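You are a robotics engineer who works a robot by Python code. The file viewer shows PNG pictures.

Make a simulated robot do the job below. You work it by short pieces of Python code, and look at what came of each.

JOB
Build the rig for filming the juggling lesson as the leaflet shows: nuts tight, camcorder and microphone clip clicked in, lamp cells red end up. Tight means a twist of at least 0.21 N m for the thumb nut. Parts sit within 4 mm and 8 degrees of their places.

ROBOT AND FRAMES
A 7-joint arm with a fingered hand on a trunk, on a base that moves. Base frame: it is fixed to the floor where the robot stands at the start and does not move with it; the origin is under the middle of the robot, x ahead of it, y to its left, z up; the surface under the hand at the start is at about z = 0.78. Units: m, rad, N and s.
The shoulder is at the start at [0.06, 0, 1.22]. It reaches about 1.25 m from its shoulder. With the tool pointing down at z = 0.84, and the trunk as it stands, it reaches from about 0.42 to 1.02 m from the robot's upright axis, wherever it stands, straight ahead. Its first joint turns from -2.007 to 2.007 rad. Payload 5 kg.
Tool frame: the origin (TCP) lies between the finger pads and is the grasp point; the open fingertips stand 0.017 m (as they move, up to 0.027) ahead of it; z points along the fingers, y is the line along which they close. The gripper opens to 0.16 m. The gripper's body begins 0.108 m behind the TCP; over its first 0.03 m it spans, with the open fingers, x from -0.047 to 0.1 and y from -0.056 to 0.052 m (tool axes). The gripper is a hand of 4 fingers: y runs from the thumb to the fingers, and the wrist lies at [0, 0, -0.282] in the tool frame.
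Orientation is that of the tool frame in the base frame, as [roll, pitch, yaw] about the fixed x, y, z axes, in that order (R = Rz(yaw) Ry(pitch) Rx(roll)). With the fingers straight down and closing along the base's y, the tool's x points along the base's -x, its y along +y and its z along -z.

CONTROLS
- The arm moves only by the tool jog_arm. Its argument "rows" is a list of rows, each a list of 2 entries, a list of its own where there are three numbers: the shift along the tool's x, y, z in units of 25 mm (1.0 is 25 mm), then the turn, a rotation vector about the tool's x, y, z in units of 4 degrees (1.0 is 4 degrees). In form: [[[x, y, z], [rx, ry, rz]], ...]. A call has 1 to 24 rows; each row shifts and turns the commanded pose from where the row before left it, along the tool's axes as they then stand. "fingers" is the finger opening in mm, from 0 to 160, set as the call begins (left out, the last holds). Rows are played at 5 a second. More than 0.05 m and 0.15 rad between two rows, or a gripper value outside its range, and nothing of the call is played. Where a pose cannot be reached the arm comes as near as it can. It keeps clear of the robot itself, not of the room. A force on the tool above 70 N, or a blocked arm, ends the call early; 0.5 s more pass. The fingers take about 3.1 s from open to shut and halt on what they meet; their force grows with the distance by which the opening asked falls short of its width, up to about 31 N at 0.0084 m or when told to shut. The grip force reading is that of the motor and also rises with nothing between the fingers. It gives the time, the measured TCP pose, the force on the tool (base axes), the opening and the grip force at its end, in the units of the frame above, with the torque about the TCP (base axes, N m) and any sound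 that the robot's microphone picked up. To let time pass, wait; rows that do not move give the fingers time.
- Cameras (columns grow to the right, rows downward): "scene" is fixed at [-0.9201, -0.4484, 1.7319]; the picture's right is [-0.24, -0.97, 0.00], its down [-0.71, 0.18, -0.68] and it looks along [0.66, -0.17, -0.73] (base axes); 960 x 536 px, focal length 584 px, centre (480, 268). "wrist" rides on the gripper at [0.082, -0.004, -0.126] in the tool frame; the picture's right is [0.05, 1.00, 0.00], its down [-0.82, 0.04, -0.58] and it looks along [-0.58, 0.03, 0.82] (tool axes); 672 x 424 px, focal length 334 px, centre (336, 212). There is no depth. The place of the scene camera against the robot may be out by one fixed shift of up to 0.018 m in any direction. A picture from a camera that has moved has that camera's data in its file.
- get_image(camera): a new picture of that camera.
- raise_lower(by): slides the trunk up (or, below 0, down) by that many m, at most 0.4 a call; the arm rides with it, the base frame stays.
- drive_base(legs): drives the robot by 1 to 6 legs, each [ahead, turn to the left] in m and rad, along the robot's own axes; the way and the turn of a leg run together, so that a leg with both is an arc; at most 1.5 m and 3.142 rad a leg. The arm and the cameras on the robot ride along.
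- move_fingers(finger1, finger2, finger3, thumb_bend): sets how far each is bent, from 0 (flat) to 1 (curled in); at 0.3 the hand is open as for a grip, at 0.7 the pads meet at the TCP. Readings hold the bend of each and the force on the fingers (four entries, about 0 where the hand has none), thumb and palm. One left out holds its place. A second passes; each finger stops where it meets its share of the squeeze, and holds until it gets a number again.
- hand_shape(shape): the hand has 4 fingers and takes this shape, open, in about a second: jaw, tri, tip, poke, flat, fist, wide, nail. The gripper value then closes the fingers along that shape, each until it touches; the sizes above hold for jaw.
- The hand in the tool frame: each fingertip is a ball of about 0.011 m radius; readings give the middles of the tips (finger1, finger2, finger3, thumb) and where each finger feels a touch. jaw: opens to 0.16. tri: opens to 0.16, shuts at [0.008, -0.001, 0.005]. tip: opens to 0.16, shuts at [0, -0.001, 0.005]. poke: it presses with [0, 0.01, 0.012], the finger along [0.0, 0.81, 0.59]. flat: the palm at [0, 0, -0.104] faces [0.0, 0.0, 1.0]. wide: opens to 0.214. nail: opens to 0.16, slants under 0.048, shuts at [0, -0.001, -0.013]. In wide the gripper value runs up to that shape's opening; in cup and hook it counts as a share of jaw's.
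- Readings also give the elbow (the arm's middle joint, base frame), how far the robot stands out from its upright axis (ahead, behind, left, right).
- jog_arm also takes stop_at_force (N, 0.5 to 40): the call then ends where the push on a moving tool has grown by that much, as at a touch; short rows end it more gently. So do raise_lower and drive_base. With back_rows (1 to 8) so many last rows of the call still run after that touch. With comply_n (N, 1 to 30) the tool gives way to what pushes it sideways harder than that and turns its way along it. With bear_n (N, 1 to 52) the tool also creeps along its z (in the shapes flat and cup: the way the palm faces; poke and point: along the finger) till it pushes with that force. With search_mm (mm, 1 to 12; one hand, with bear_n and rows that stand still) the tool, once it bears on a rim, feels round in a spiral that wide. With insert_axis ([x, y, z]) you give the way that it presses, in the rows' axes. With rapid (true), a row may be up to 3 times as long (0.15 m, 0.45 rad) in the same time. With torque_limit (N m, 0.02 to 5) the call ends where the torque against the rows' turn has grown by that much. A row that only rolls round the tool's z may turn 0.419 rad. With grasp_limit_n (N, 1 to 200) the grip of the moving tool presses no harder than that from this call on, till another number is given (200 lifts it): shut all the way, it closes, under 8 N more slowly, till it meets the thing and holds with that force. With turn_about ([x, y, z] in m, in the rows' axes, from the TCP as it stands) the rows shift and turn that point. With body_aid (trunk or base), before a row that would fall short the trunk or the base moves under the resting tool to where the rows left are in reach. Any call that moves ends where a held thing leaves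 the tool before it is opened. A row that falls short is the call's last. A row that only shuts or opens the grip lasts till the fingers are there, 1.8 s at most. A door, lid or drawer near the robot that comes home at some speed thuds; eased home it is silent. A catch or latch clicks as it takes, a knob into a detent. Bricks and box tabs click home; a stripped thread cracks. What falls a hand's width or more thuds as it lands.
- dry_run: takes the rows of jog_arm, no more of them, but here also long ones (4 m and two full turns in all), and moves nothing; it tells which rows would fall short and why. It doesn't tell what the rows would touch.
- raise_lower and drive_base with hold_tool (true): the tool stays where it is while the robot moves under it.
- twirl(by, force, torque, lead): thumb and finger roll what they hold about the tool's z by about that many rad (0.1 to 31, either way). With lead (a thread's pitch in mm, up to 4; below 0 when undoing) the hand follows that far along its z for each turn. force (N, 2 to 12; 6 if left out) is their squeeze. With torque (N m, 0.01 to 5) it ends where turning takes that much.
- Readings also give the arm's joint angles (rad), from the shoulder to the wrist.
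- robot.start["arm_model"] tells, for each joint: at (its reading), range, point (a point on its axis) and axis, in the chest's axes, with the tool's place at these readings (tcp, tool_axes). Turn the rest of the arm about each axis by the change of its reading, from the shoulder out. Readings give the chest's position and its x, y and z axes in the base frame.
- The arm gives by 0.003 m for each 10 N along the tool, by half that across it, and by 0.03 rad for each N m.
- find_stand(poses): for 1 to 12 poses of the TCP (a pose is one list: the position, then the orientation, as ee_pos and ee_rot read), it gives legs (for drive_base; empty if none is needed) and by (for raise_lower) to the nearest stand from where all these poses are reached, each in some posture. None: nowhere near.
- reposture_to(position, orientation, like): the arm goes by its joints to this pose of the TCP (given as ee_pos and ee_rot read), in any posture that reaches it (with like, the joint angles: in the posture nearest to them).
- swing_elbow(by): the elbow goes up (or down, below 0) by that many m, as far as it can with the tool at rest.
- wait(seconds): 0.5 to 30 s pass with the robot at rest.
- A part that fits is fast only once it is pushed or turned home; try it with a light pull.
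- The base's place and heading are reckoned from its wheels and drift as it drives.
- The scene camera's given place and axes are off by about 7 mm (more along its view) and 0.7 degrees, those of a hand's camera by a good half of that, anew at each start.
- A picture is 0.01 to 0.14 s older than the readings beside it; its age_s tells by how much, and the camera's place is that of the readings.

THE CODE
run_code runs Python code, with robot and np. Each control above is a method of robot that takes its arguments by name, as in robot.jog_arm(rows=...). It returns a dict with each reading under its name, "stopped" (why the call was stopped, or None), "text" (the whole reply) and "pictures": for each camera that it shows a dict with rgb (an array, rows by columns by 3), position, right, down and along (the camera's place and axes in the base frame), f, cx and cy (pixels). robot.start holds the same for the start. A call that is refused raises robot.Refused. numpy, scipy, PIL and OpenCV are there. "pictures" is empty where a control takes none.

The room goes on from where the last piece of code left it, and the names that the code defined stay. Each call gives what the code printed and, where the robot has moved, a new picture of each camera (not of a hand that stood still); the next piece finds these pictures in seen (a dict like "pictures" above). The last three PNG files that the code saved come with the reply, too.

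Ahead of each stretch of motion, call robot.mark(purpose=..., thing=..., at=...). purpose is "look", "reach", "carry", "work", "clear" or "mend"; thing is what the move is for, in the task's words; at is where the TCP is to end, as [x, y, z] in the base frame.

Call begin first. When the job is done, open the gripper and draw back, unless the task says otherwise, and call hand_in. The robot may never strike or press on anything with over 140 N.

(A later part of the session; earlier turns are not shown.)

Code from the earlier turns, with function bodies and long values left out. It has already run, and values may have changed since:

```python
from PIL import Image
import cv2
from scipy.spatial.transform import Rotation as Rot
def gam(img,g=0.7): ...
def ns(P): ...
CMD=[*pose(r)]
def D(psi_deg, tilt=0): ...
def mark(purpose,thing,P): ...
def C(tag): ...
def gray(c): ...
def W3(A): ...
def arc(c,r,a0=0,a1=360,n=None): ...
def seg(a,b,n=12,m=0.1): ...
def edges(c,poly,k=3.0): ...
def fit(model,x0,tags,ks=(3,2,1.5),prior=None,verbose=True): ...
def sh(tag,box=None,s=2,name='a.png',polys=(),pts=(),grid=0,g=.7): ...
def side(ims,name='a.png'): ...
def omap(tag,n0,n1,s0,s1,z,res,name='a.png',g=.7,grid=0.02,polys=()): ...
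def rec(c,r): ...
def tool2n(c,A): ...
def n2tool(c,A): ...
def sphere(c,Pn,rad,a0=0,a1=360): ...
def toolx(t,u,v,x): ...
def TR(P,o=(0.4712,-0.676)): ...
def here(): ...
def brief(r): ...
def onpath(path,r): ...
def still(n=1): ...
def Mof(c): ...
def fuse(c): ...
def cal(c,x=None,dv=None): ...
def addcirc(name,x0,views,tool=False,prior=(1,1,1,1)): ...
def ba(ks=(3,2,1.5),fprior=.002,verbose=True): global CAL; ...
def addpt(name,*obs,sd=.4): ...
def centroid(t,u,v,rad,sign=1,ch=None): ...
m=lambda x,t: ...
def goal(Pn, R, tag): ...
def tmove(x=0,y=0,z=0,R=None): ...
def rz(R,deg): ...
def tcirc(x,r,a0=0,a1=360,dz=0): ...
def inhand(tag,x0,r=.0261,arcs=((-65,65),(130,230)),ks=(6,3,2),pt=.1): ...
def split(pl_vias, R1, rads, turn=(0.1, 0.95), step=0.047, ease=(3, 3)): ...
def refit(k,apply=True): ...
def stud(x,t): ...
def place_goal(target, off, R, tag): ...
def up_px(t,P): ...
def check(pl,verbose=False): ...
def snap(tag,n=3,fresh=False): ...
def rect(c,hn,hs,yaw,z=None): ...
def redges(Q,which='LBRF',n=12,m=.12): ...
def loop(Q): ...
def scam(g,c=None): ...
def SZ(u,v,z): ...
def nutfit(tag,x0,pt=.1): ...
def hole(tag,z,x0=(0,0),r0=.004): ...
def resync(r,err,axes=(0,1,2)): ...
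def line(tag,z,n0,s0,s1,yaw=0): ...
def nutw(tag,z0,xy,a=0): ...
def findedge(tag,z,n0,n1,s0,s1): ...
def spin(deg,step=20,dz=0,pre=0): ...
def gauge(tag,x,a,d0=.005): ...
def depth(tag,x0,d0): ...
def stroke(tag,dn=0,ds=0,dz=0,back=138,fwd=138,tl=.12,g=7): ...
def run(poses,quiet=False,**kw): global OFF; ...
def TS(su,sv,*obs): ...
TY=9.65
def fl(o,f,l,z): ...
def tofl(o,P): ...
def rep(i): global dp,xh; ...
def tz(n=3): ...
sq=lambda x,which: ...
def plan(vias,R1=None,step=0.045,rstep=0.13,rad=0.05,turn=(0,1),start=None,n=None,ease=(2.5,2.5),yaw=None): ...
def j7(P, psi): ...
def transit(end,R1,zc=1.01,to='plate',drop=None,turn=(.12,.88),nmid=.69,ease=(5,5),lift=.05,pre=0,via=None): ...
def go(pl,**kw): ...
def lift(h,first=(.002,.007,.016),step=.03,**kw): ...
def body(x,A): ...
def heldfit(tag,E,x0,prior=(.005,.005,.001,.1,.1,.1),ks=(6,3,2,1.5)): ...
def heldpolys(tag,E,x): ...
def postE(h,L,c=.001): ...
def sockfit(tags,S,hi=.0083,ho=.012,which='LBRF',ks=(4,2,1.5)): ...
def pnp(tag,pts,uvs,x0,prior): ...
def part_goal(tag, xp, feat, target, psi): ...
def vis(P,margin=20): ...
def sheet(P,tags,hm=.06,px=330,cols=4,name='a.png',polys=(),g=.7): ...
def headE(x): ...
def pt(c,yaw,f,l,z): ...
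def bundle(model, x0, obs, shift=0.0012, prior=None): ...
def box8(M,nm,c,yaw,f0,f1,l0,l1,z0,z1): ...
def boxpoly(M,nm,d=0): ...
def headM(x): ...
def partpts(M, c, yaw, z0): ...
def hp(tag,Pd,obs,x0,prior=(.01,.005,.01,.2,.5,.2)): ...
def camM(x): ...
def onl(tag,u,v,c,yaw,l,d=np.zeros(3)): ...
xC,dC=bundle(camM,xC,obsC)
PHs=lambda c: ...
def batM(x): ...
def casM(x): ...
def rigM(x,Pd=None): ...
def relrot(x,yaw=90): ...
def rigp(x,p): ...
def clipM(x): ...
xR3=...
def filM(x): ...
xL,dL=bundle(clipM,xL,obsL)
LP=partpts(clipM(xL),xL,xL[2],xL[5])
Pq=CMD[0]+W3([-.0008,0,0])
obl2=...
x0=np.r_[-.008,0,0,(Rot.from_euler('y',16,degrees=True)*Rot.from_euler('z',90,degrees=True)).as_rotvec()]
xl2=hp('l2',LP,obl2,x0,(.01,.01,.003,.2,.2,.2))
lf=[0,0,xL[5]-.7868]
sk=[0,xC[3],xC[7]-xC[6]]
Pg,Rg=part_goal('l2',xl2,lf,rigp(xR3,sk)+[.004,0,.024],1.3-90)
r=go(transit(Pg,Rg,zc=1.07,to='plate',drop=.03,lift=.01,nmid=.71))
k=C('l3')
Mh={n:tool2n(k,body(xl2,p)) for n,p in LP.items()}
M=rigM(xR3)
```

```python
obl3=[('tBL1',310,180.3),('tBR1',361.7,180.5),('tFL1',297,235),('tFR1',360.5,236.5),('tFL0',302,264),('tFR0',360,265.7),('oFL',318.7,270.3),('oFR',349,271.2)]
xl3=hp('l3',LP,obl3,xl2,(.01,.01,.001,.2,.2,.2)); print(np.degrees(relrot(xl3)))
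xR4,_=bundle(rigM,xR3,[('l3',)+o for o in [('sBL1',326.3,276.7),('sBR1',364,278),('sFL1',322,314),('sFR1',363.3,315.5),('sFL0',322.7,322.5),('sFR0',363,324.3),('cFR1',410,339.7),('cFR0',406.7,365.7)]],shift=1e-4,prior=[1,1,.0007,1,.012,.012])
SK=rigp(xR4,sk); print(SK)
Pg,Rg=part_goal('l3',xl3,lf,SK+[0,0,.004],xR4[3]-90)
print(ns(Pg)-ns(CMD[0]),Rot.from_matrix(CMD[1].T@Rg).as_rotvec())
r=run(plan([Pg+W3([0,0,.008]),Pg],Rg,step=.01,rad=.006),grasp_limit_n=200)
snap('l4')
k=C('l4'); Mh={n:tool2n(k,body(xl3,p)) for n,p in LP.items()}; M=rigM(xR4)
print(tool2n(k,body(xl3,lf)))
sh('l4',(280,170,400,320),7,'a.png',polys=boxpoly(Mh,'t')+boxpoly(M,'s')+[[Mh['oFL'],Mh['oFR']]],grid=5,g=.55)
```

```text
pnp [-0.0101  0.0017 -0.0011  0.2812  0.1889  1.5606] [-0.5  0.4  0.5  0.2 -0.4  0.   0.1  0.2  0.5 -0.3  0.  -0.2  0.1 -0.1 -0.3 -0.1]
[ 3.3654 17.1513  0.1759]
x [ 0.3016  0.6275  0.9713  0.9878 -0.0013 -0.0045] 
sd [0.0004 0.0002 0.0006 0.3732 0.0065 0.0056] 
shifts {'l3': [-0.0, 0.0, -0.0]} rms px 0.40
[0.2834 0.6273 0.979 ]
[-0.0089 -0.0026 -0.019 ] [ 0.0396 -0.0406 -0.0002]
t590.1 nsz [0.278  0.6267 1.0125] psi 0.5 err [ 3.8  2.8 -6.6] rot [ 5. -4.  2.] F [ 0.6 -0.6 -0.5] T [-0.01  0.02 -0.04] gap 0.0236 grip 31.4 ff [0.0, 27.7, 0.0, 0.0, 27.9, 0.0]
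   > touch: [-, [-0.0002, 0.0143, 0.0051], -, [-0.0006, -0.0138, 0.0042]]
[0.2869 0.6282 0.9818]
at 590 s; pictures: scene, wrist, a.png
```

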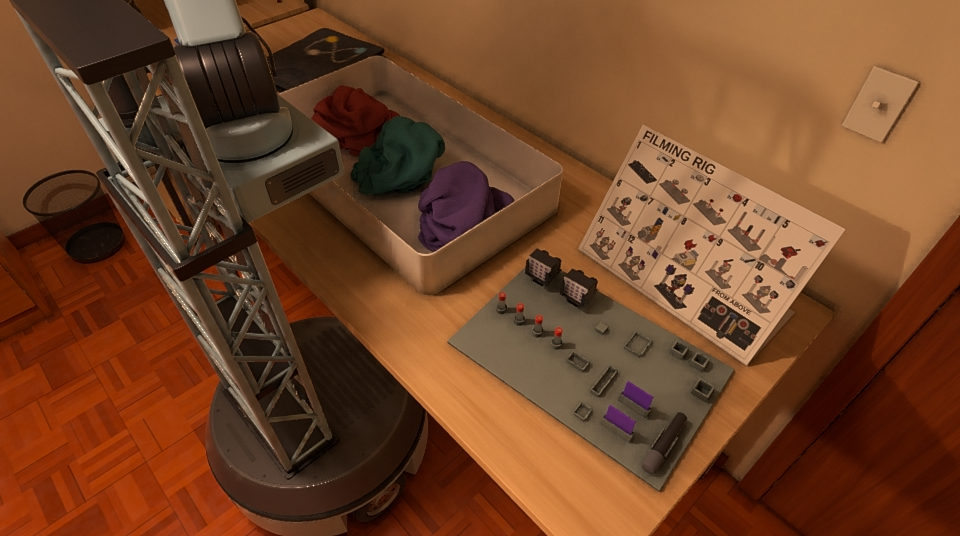

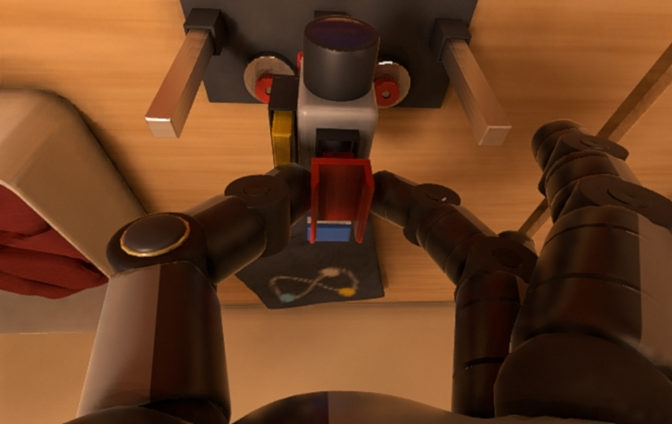

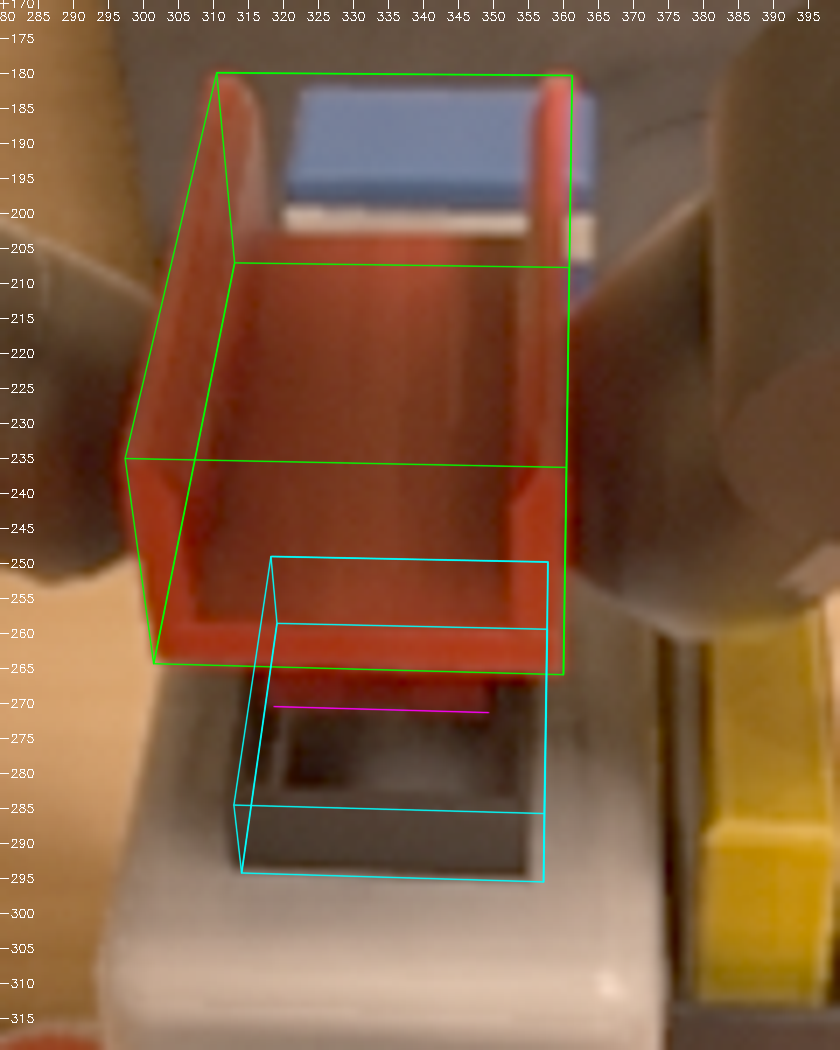

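```python
P0=CMD[0]+W3([-.0034,0,0]); R=CMD[1]
mark('carry','microphone clip',P0+[0,0,-.010])
r=run([(P0+[0,0,-d],R) for d in (0,.001,.003,.006,.009,.011)],stop_at_force=3)
snap('l5')
k=C('l5'); Mh={n:tool2n(k,body(xl3,p)) for n,p in LP.items()}; M=rigM(xR4)
print(tool2n(k,body(xl3,lf)))
sh('l5',(280,170,400,320),6,'a.png',polys=boxpoly(Mh,'t')+boxpoly(M,'s')+[[Mh['oFL'],Mh['oFR']]],grid=5,g=.55)
```

```text
t592.1 nsz [0.2727 0.6259 1.0021] psi 0.5 err [ 1.9  2.1 -6.6] rot [ 5. -2.  2.] F [0.1 0.3 0.8] T [ 0.03 -0.04  0.01] gap 0.0236 grip 30.6 ff [0.0, 28.1, 0.0, 0.1, 27.7, 0.0]
   > touch: [-, [0.0007, 0.0147, 0.005], -, [-0.0002, -0.013, 0.0043]]
   > heard: snap
   > stopped in row 6: the force on the tool changed by as much as was asked; the commanded pose now lies on the row's line, as far along as the tool got
[0.282  0.6268 0.9714]
at 592 s; pictures: scene, wrist, a.png
```

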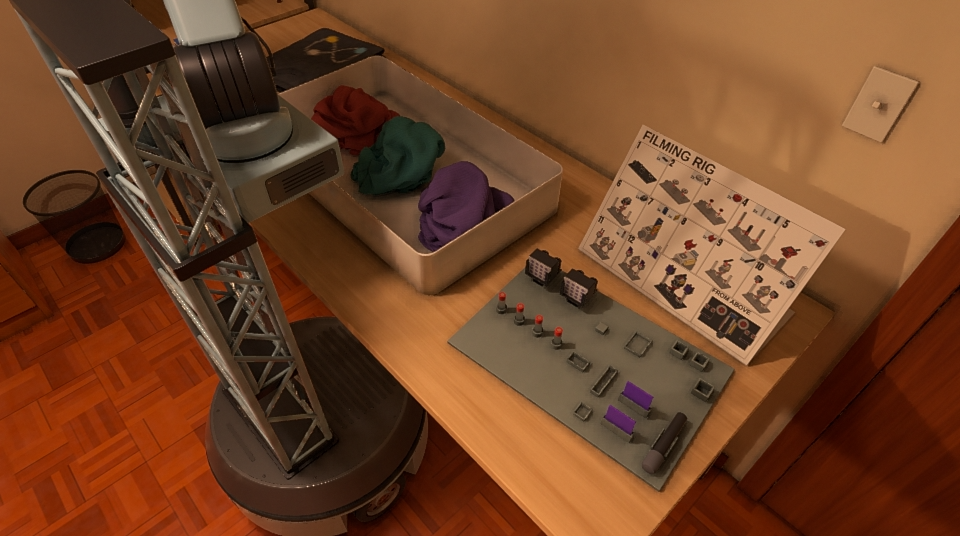

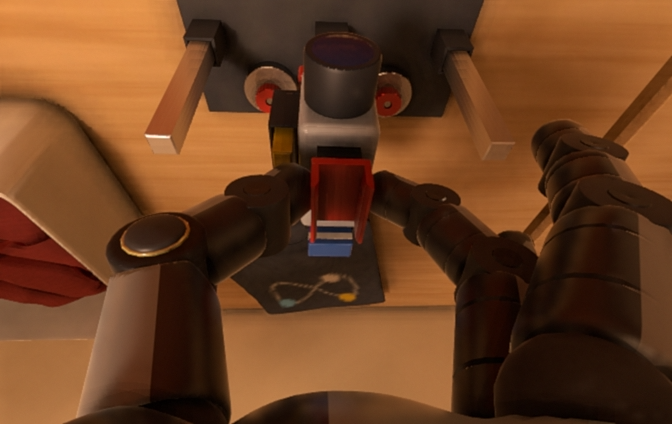

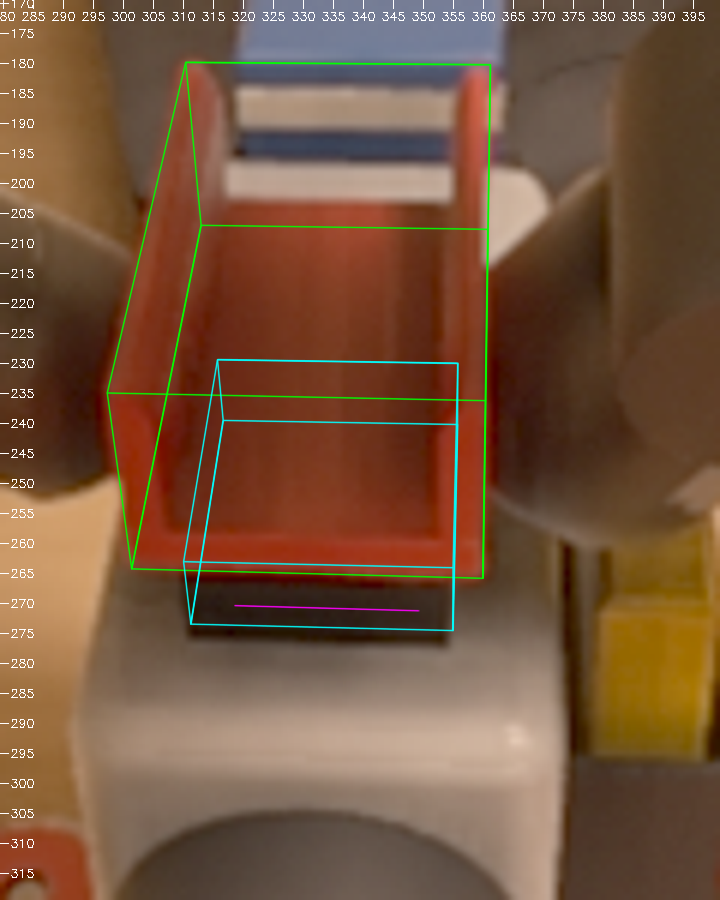

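```python
P1=CMD[0].copy()
mark('work','microphone clip',P1+[0,0,.002])
r=run([(P1+[0,0,.0035],R)]*4)
snap('l6')
side([sh(t,(290,240,400,320),6,None,grid=5,g=.55) for t in ('l5','l6')])
```

```text
t592.9 nsz [0.2741 0.6251 1.0052] psi 0.5 err [ 3.3  1.2 -7. ] rot [ 5. -2.  2.] F [ 0.5 -0.1 -3.8] T [0.02 0.02 0.03] gap 0.0235 grip 30.5 ff [0.1, 27.3, 0.0, 0.0, 27.2, 0.0]
   > mean force: [0.67, -0.54, -5.32]
   > touch: [-, [0.0008, 0.0146, 0.0053], -, [0.0001, -0.0131, 0.004]]
at 593 s; pictures: scene, wrist, a.png
```

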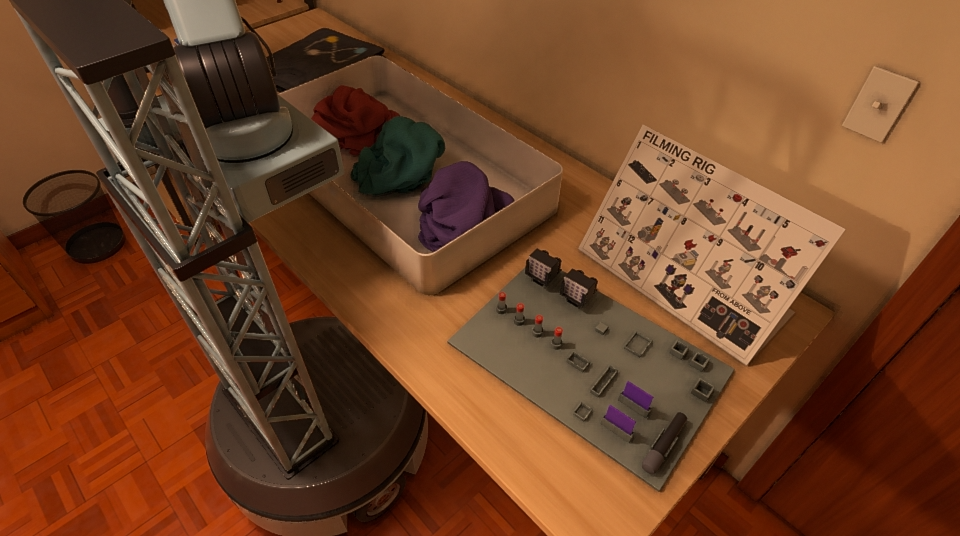

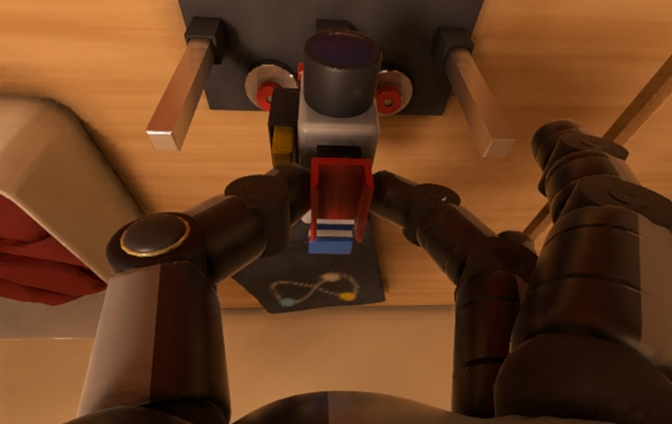

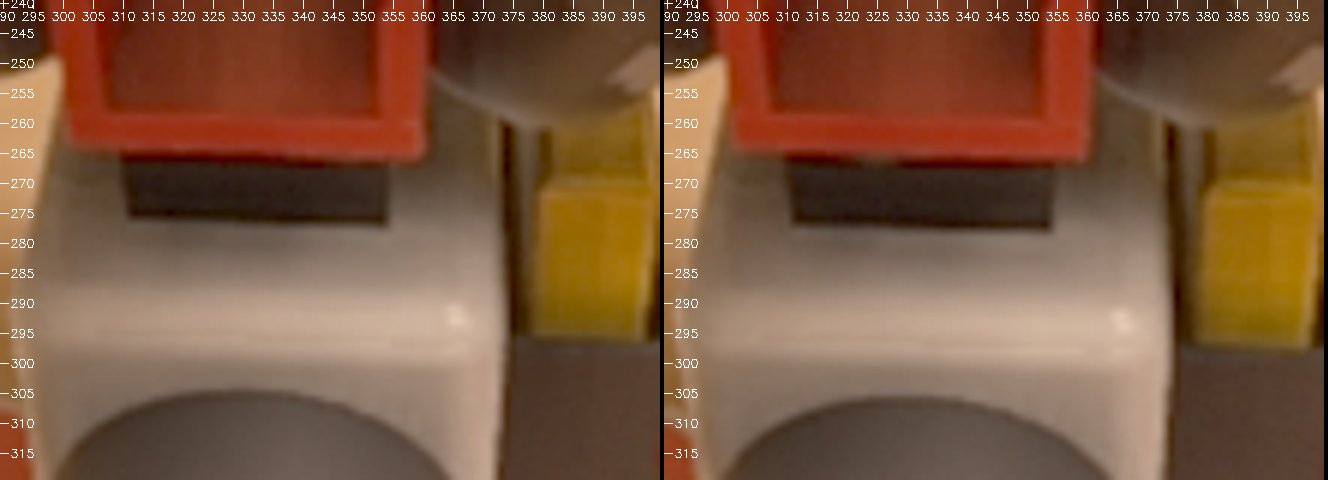

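```python
r=run([(P1+[0,0,.001],R),(P1+[0,0,-.0008],R)])
mark('clear','microphone clip',CMD[0]+[0,0,.04])
r=run(still(1),fingers=36)
snap('l7')
sheet([.50,-.90,.805],['k0','k1','b1','s1','s2','l0','l2','m7'],hm=.075,px=400,name='a.png')
sh('k1',(505,170,672,355),5,'b.png',grid=10,g=.6)
sh('b1',(415,220,520,424),5,'c.png',grid=10,g=.7)
```

```text
t593.6 nsz [0.2739 0.6256 1.003 ] psi 0.5 err [ 3.1  1.8 -4.9] rot [ 5. -2.  2.] F [-0.   0.4  0.6] T [0.05 0.02 0.02] gap 0.0236 grip 31.2 ff [0.1, 27.9, 0.1, 0.1, 27.8, 0.0]
   > touch: [-, [-0.0001, 0.0144, 0.0044], -, [0.0001, -0.0136, 0.0044]]
t595.1 nsz [0.2746 0.6254 1.0023] psi 0.5 err [ 3.8  1.5 -5.6] rot [ 5. -2.  2.] F [ 0.6 -0.2 -0.3] T [-0.   -0.01  0.  ] gap 0.0354 grip 0.0 ff [0.0, 0.1, 0.1, 0.1, 0.0, 0.0]
   > mean force: [0.06, -0.02, 0.86]
at 595 s; pictures: scene, wrist, a.png, b.png, c.png
```

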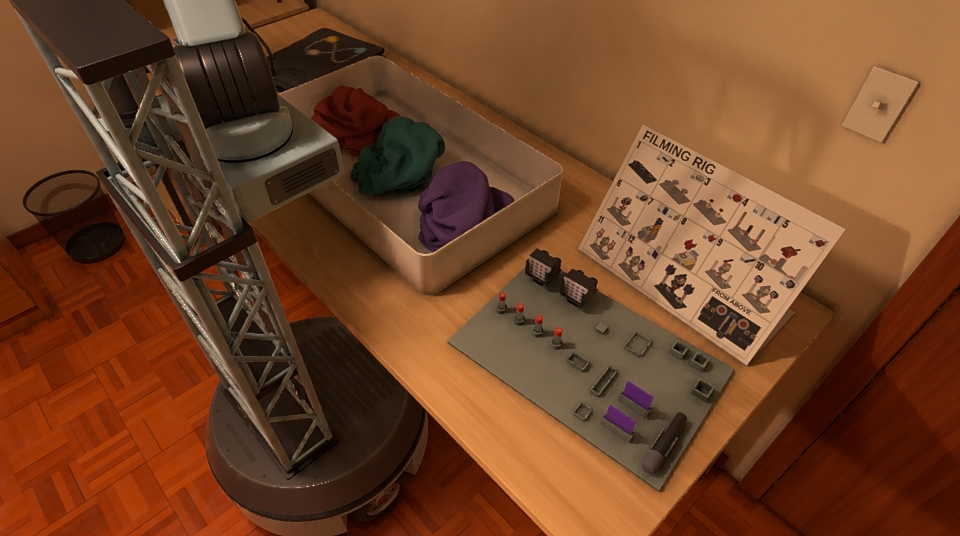

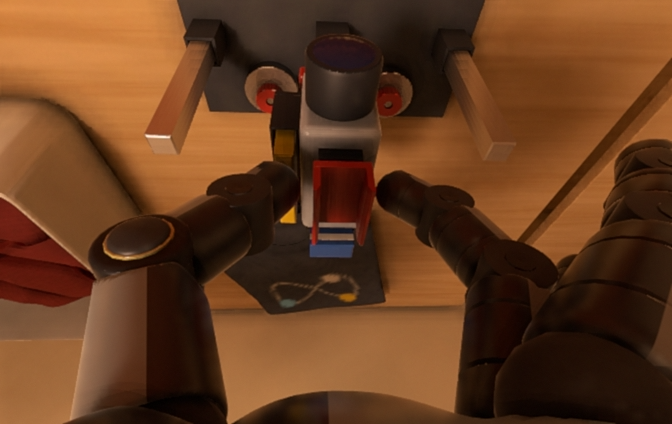

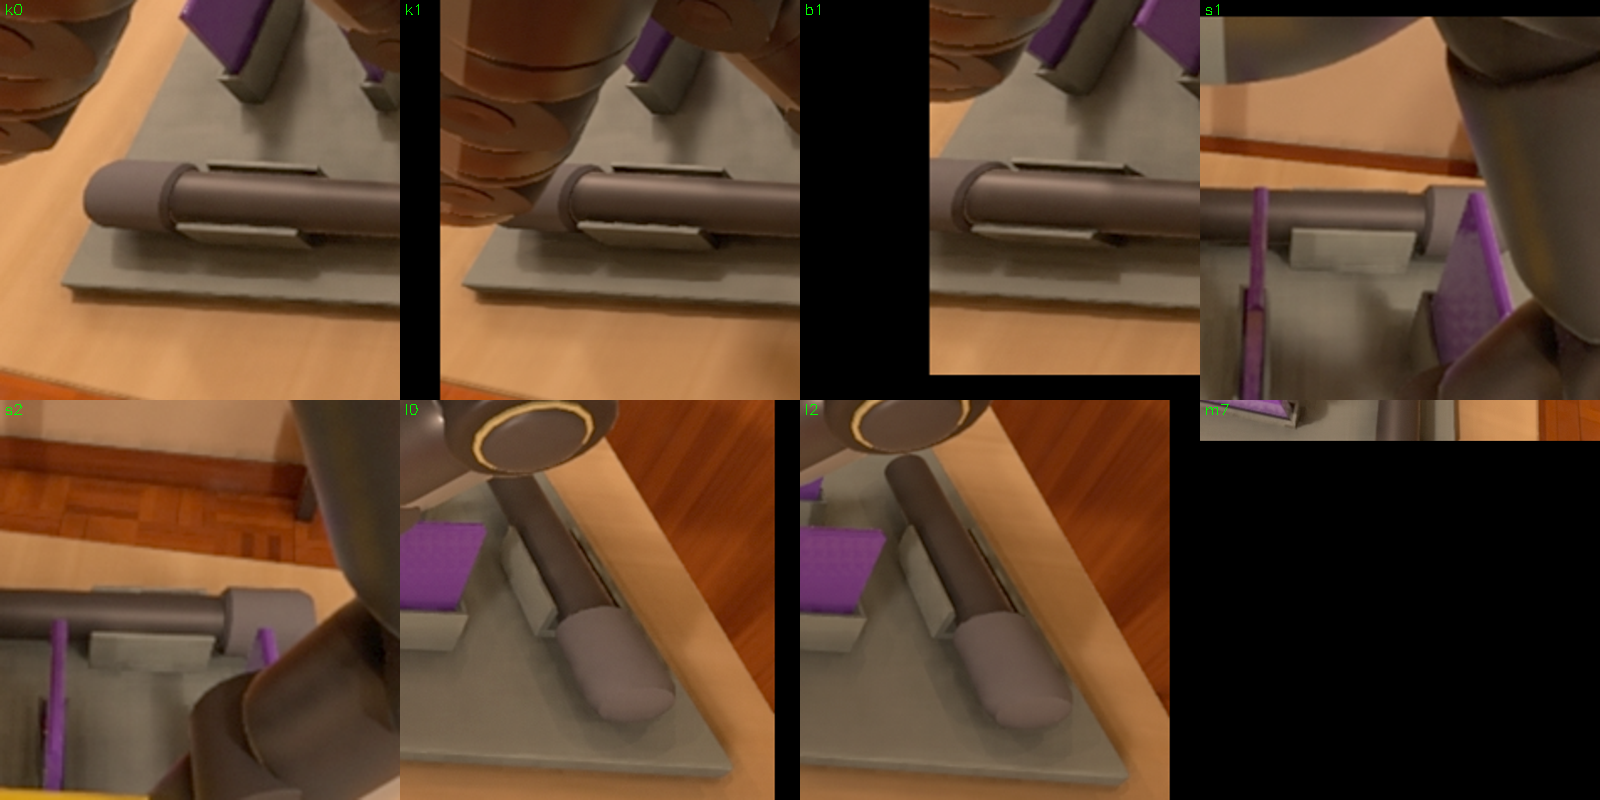

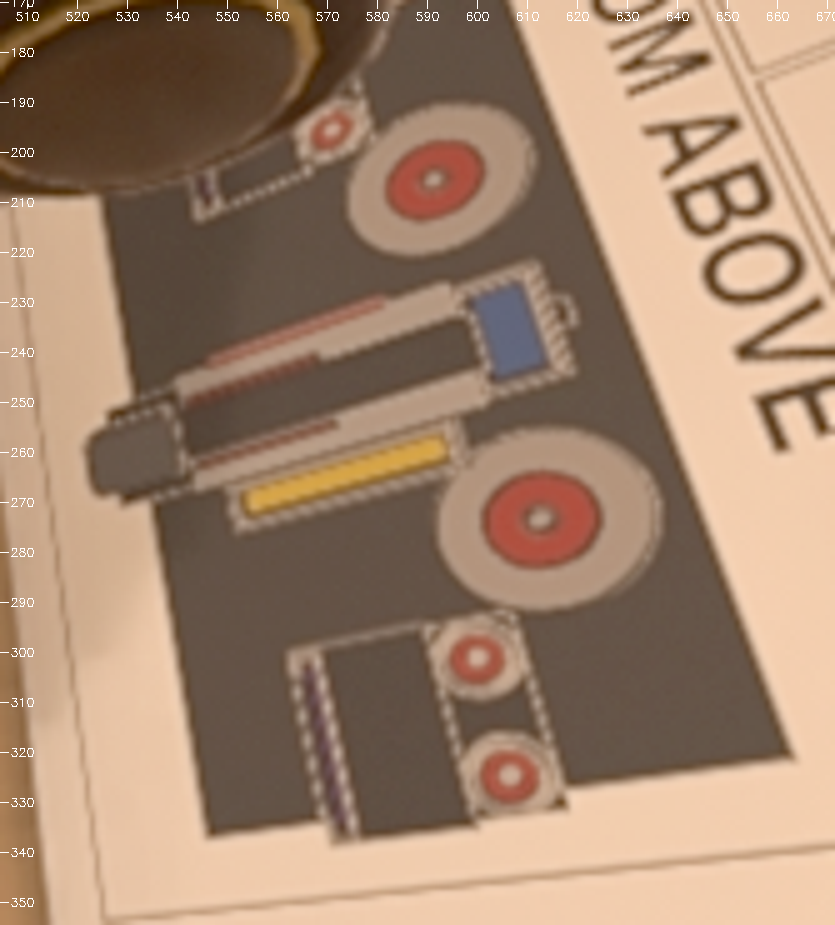

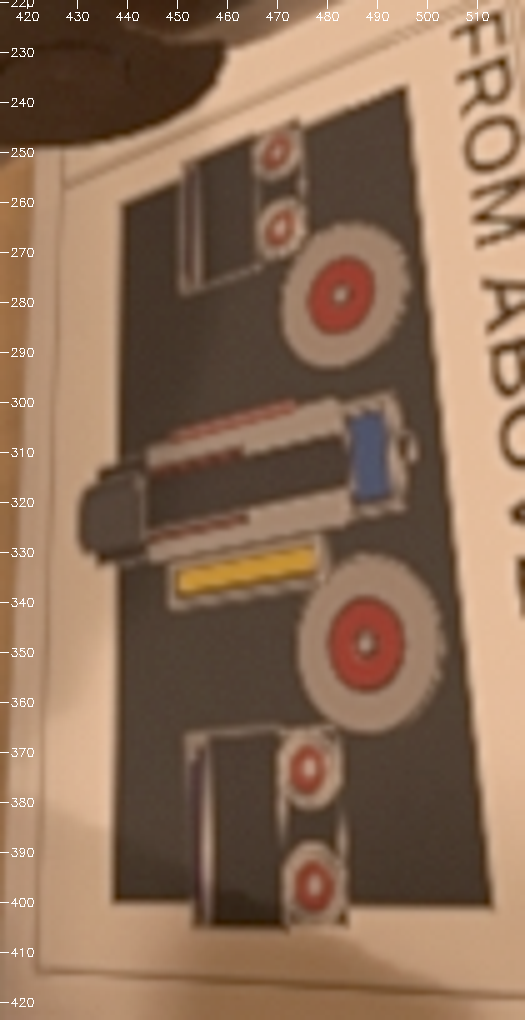

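```python
a=sh('k0',(55,270,250,340),7,None,grid=10,g=.6)
b=sh('s0',(305,105,500,175),7,None,grid=10,g=.6)
Image.fromarray(np.vstack([a,b])).save('a.png')
sh('l2',(490,200,630,385),5,'b.png',grid=10,g=.55)
```

```text
at 595 s; pictures: a.png, b.png
```

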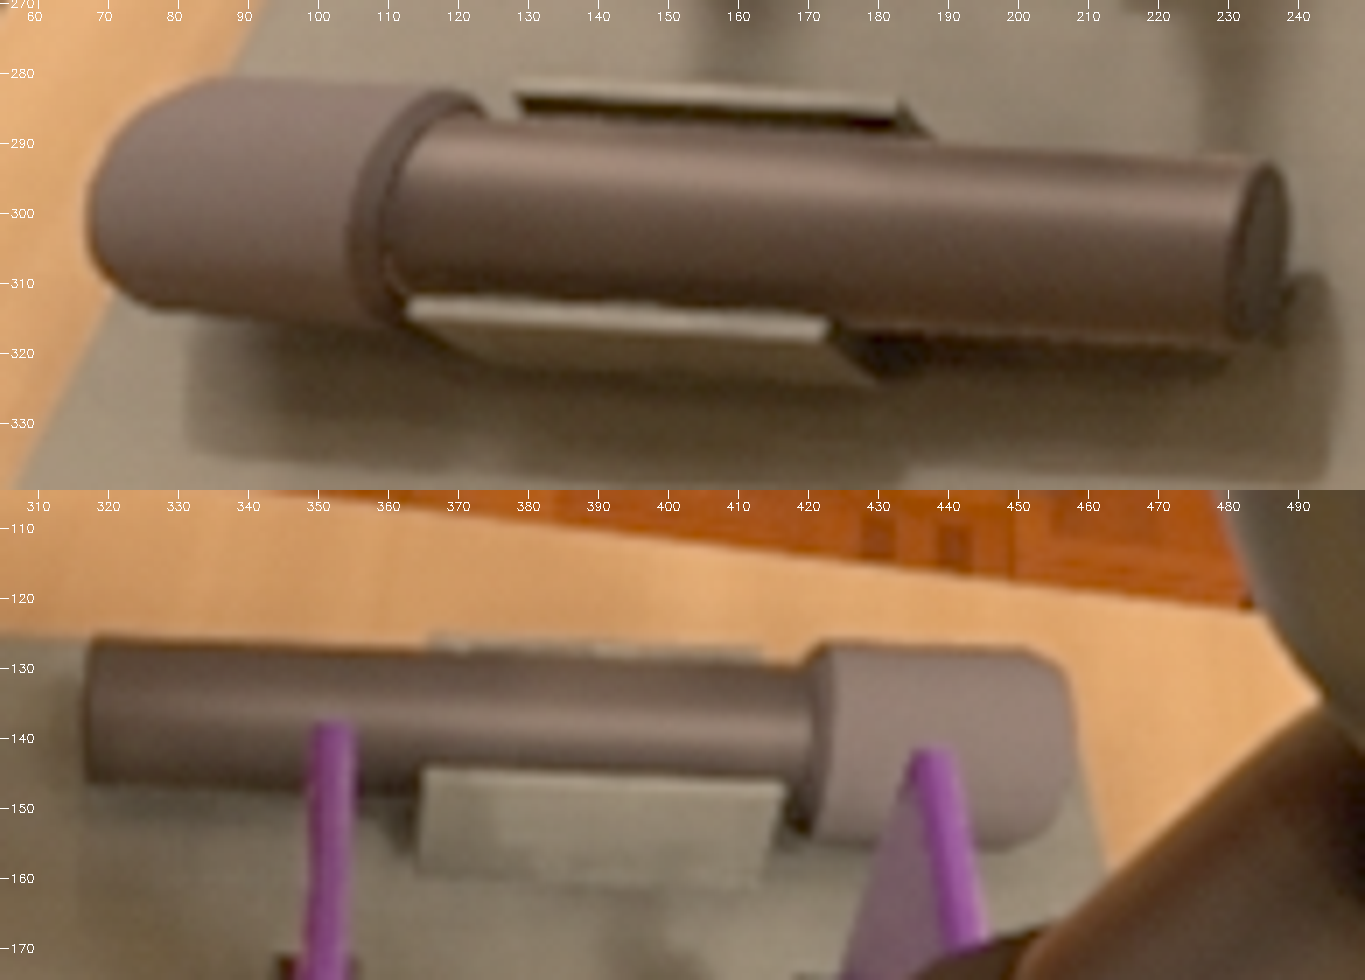

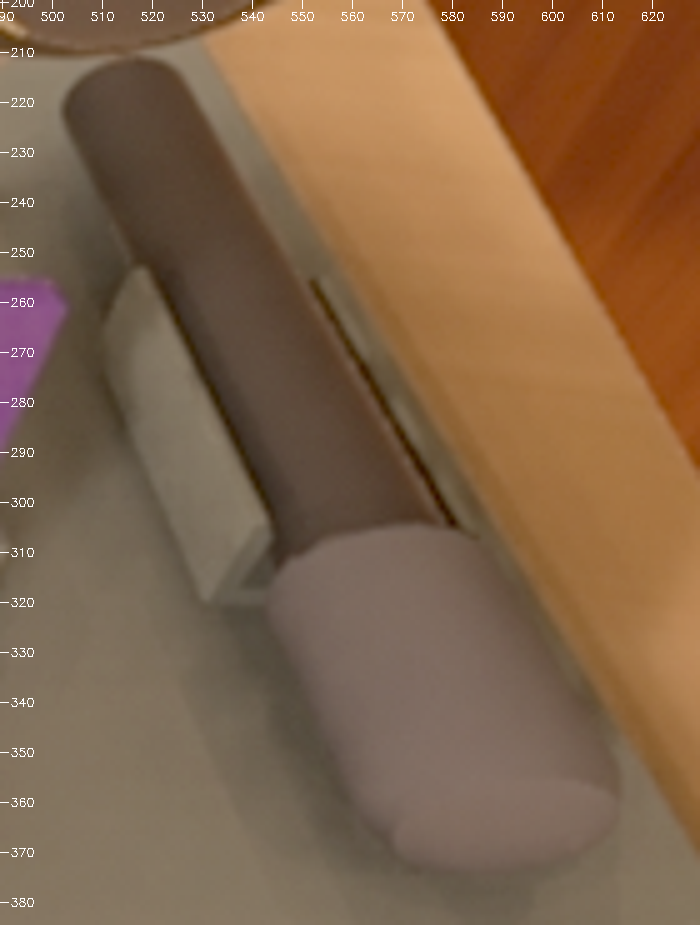

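```python
def micM(x):
    M=box8({},'t',x,x[2],-x[3],x[3],-x[4],x[4],.7868,x[5])
    M['tail']=pt(x,x[2],x[6],x[10],x[9]); M['neck']=pt(x,x[2],x[7],x[10],x[9]); M['nose']=pt(x,x[2],x[8],x[10],x[9]); return M
obsM=[('k0','tFL1',127.7,280.3),('k0','tBL1',183,282.7),('k0','tFR1',112,315),('k0','tBR1',172.5,318.5),('k0','tBR0',179.5,324.5),
('s0','tBL1',365,144.5),('s0','tFL1',416.7,146.7),('s0','tBL0',364,159.3),('s0','tFL0',412.5,161.5),('s0','tBR1',365.5,125),('s0','tFR1',413.5,127),
('l2','tBL1',516.5,253),('l2','tFL1',541,305),('l2','tFL0',530,320.3),('k0','tail',234.3,305.5),('s0','tail',317.5,136),('k0','neck',114.5,299.5),('s0','neck',421.5,140.3),('s0','nose',456,141.5),('l2','nose',590,364.5)]
xM,dM=bundle(micM,[.50,-.90,TY,.022,.014,.805,.066,-.026,-.056,.80,0],obsM)
def ring(c,yaw,f,l,z,r,n=24): return np.array([pt(c,yaw,f,l+r*np.cos(a),z+r*np.sin(a)) for a in np.linspace(0,2*np.pi,n+1)])
def micpolys(x,d=0): return [ring(x,x[2],f,x[10],x[9],r)+d for f,r in ((x[6],.010),(x[7],.013),(x[8]+.005,.013),(x[8],.009))]+boxpoly(micM(x),'t',d)
a=sh('k0',(55,270,250,340),7,None,polys=micpolys(xM,dM['k0']),g=.6)
b=sh('s0',(305,105,500,175),7,None,polys=micpolys(xM,dM['s0']),g=.6)
Image.fromarray(np.vstack([a,b])).save('a.png')
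sh('l2',(490,200,630,385),4,'b.png',polys=micpolys(xM,dM['l2']),g=.55)
```

```text
x [ 0.5174 -0.8925 10.0165  0.0222  0.0135  0.8042  0.065  -0.0285 -0.0582  0.8003 -0.0003] 
sd [0.0008 0.0008 0.1785 0.0001 0.0001 0.0004 0.0004 0.0003 0.0003 0.0004 0.0002] 
shifts {'k0': [-1.3, -1.4, 0.7], 'l2': [0.2, 1.3, -1.9], 's0': [1.1, 0.1, 1.0]} rms px 0.48
at 595 s; pictures: a.png, b.png
```

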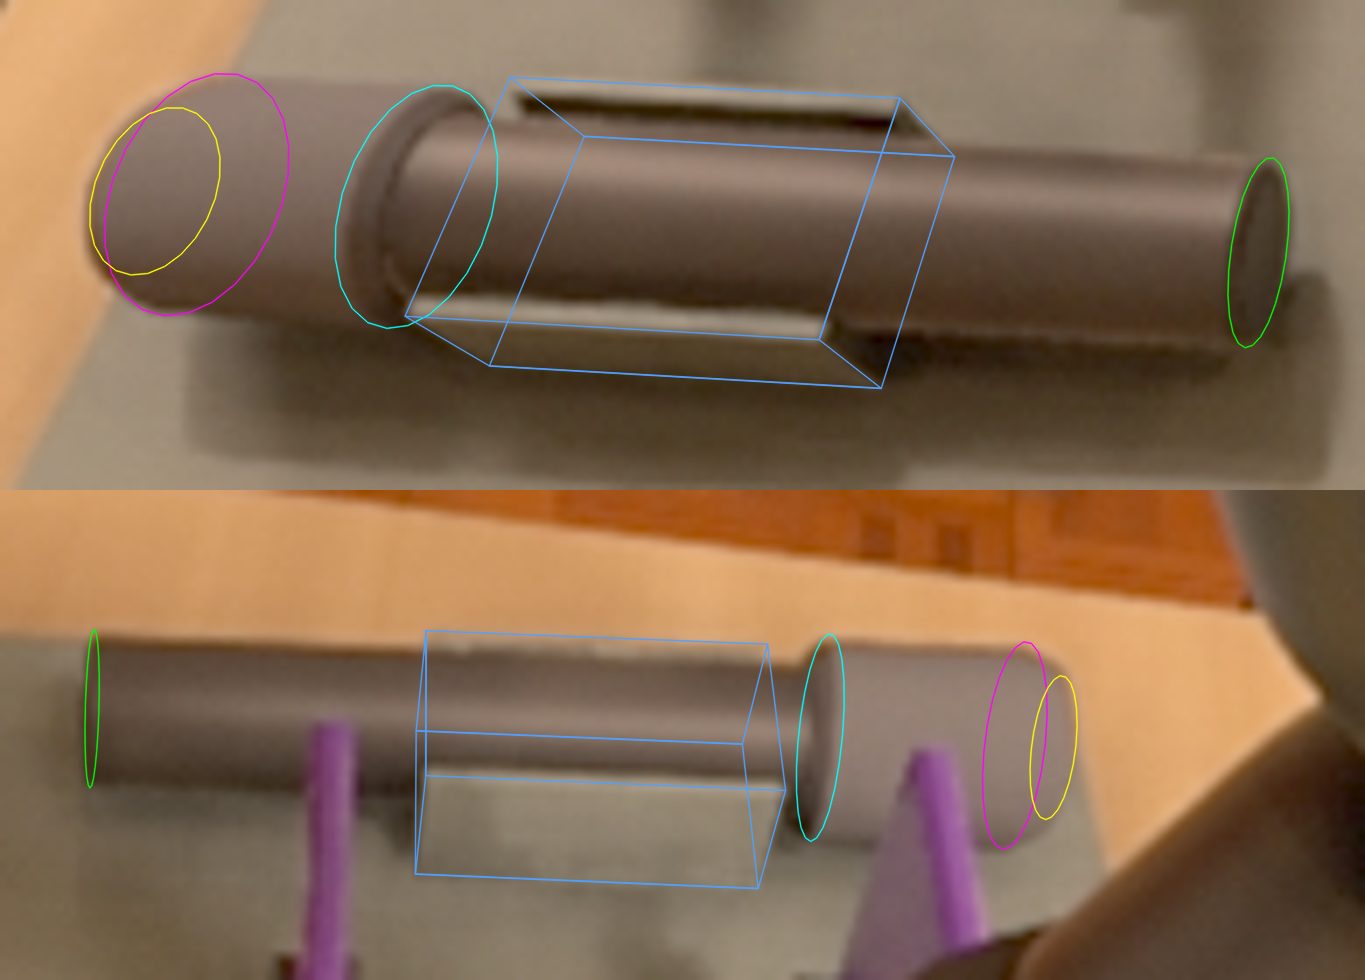

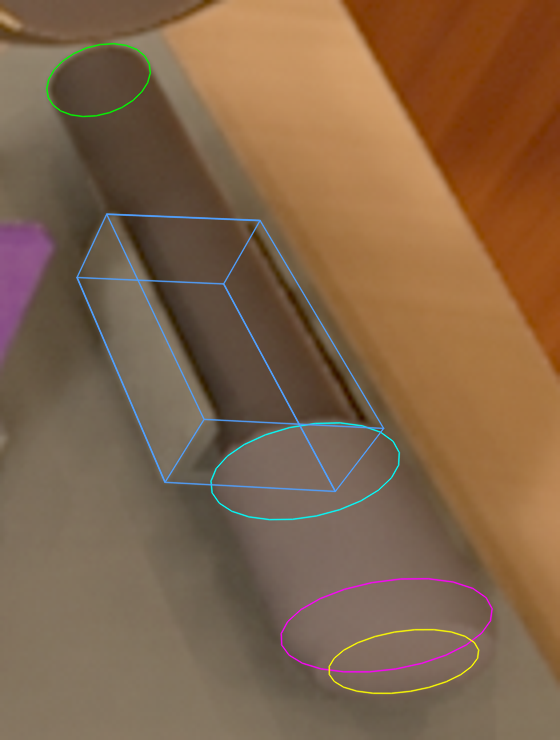

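```python
def upr(t): return gam(C(t)['rgb'],.7)[::-1,::-1].copy()
# plate corners in b1 (upright px): front-left, back-left, back-right, front-right
src=np.float32([[438.7,260.3],[496,236.7],[513.5,401.5],[437,400]])
S=4.0; L,Wd=124,256
dst=np.float32([[0,0],[L,0],[L,Wd],[0,Wd]])*S+np.float32([120,40])
Hm=cv2.getPerspectiveTransform(src,dst)
a=cv2.warpPerspective(upr('b1'),Hm,(680,1120),flags=cv2.INTER_CUBIC)
# same for k1 through four shared features (nut centres, plate corners)
f=lambda p:cv2.perspectiveTransform(np.float32([p]),Hm)[0]
d2=f([[482.7,278.5],[487.7,348.3],[513.5,401.5],[437,400],[476.3,373.3],[470.5,265.3]])
s2=np.float32([[591.3,205.3],[612.5,273.3],[663.7,321.7],[545.7,337],[600,301],[571,195.7]])
H2,_=cv2.findHomography(s2,d2); b=cv2.warpPerspective(upr('k1'),H2,(680,1120),flags=cv2.INTER_CUBIC)
im=np.vstack([a[400:720],b[400:720]]); im=cv2.resize(im,None,fx=2,fy=1.6,interpolation=cv2.INTER_CUBIC)
for x in range(0,680,20):
    cv2.line(im,(2*x,500),(2*x,524),(255,255,255),1); cv2.putText(im,str(x//4),(2*x-8,540),0,.4,(0,255,0),1)
Image.fromarray(im).save('a.png')
```

```text
at 595 s; pictures: a.png
```

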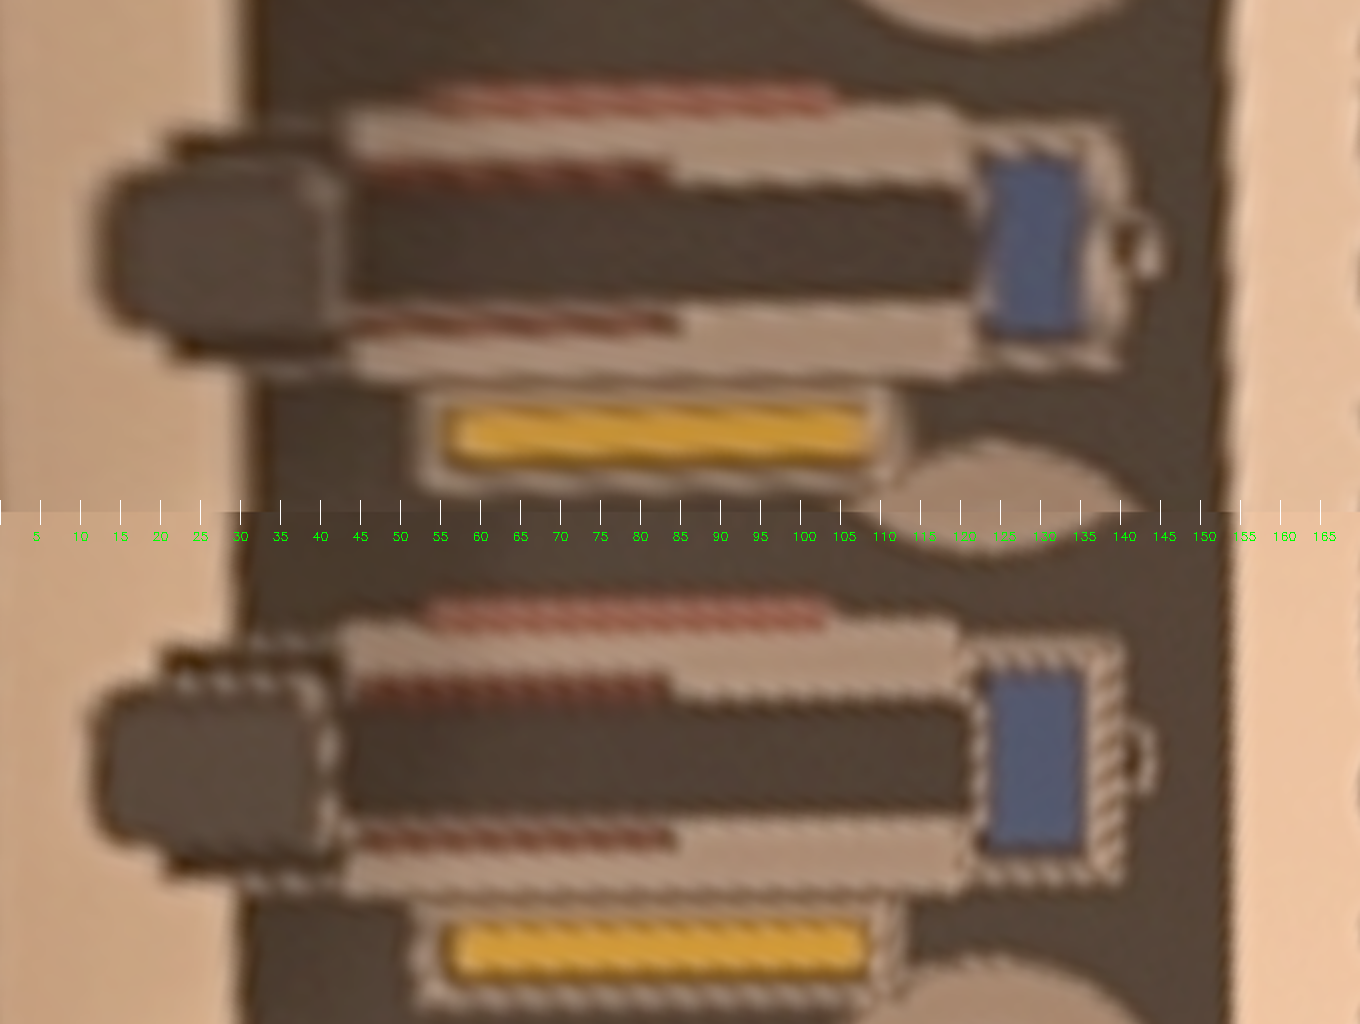

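```python
fm=(xM[6]+xM[8])/2
end=W3(pt(xM,xM[2],fm,0,.862))+[0,0,.005]; R1=D(xM[2]-90)
mark('reach','microphone',end)
r=go(transit(end,R1,zc=1.06,to='tray',drop=.07,lift=.03,nmid=.70),fingers=136)
print(r['fingertips'])
snap('q0')
sh('q0',(np.r_[xM[:2],.80],(190,100)),3.6,'a.png',polys=micpolys(xM),grid=10,g=.6)
```

```text
yaw -81, j7 37 -> -81
t602.1 nsz [ 0.5184 -0.8902  0.8628] psi -80.2 err [-2.3  1.8 -4.2] rot [ 1. -2.  4.] F [ 0.4  0.3 -0.1] T [0.01 0.03 0.  ] gap 0.1342 grip 0.0 ff [0.0, 0.1, 0.1, 0.0, 0.0, 0.1]
   joints [1.251, 1.098, -0.065, 1.178, 0.072, 0.864, -1.452]
[[0.0301, 0.1244, -0.0154], [0.0001, 0.0776, 0.0057], [-0.0306, 0.1236, -0.0158], [-0.0005, -0.0806, 0.0042]]
at 602 s; pictures: scene, wrist, a.png
```

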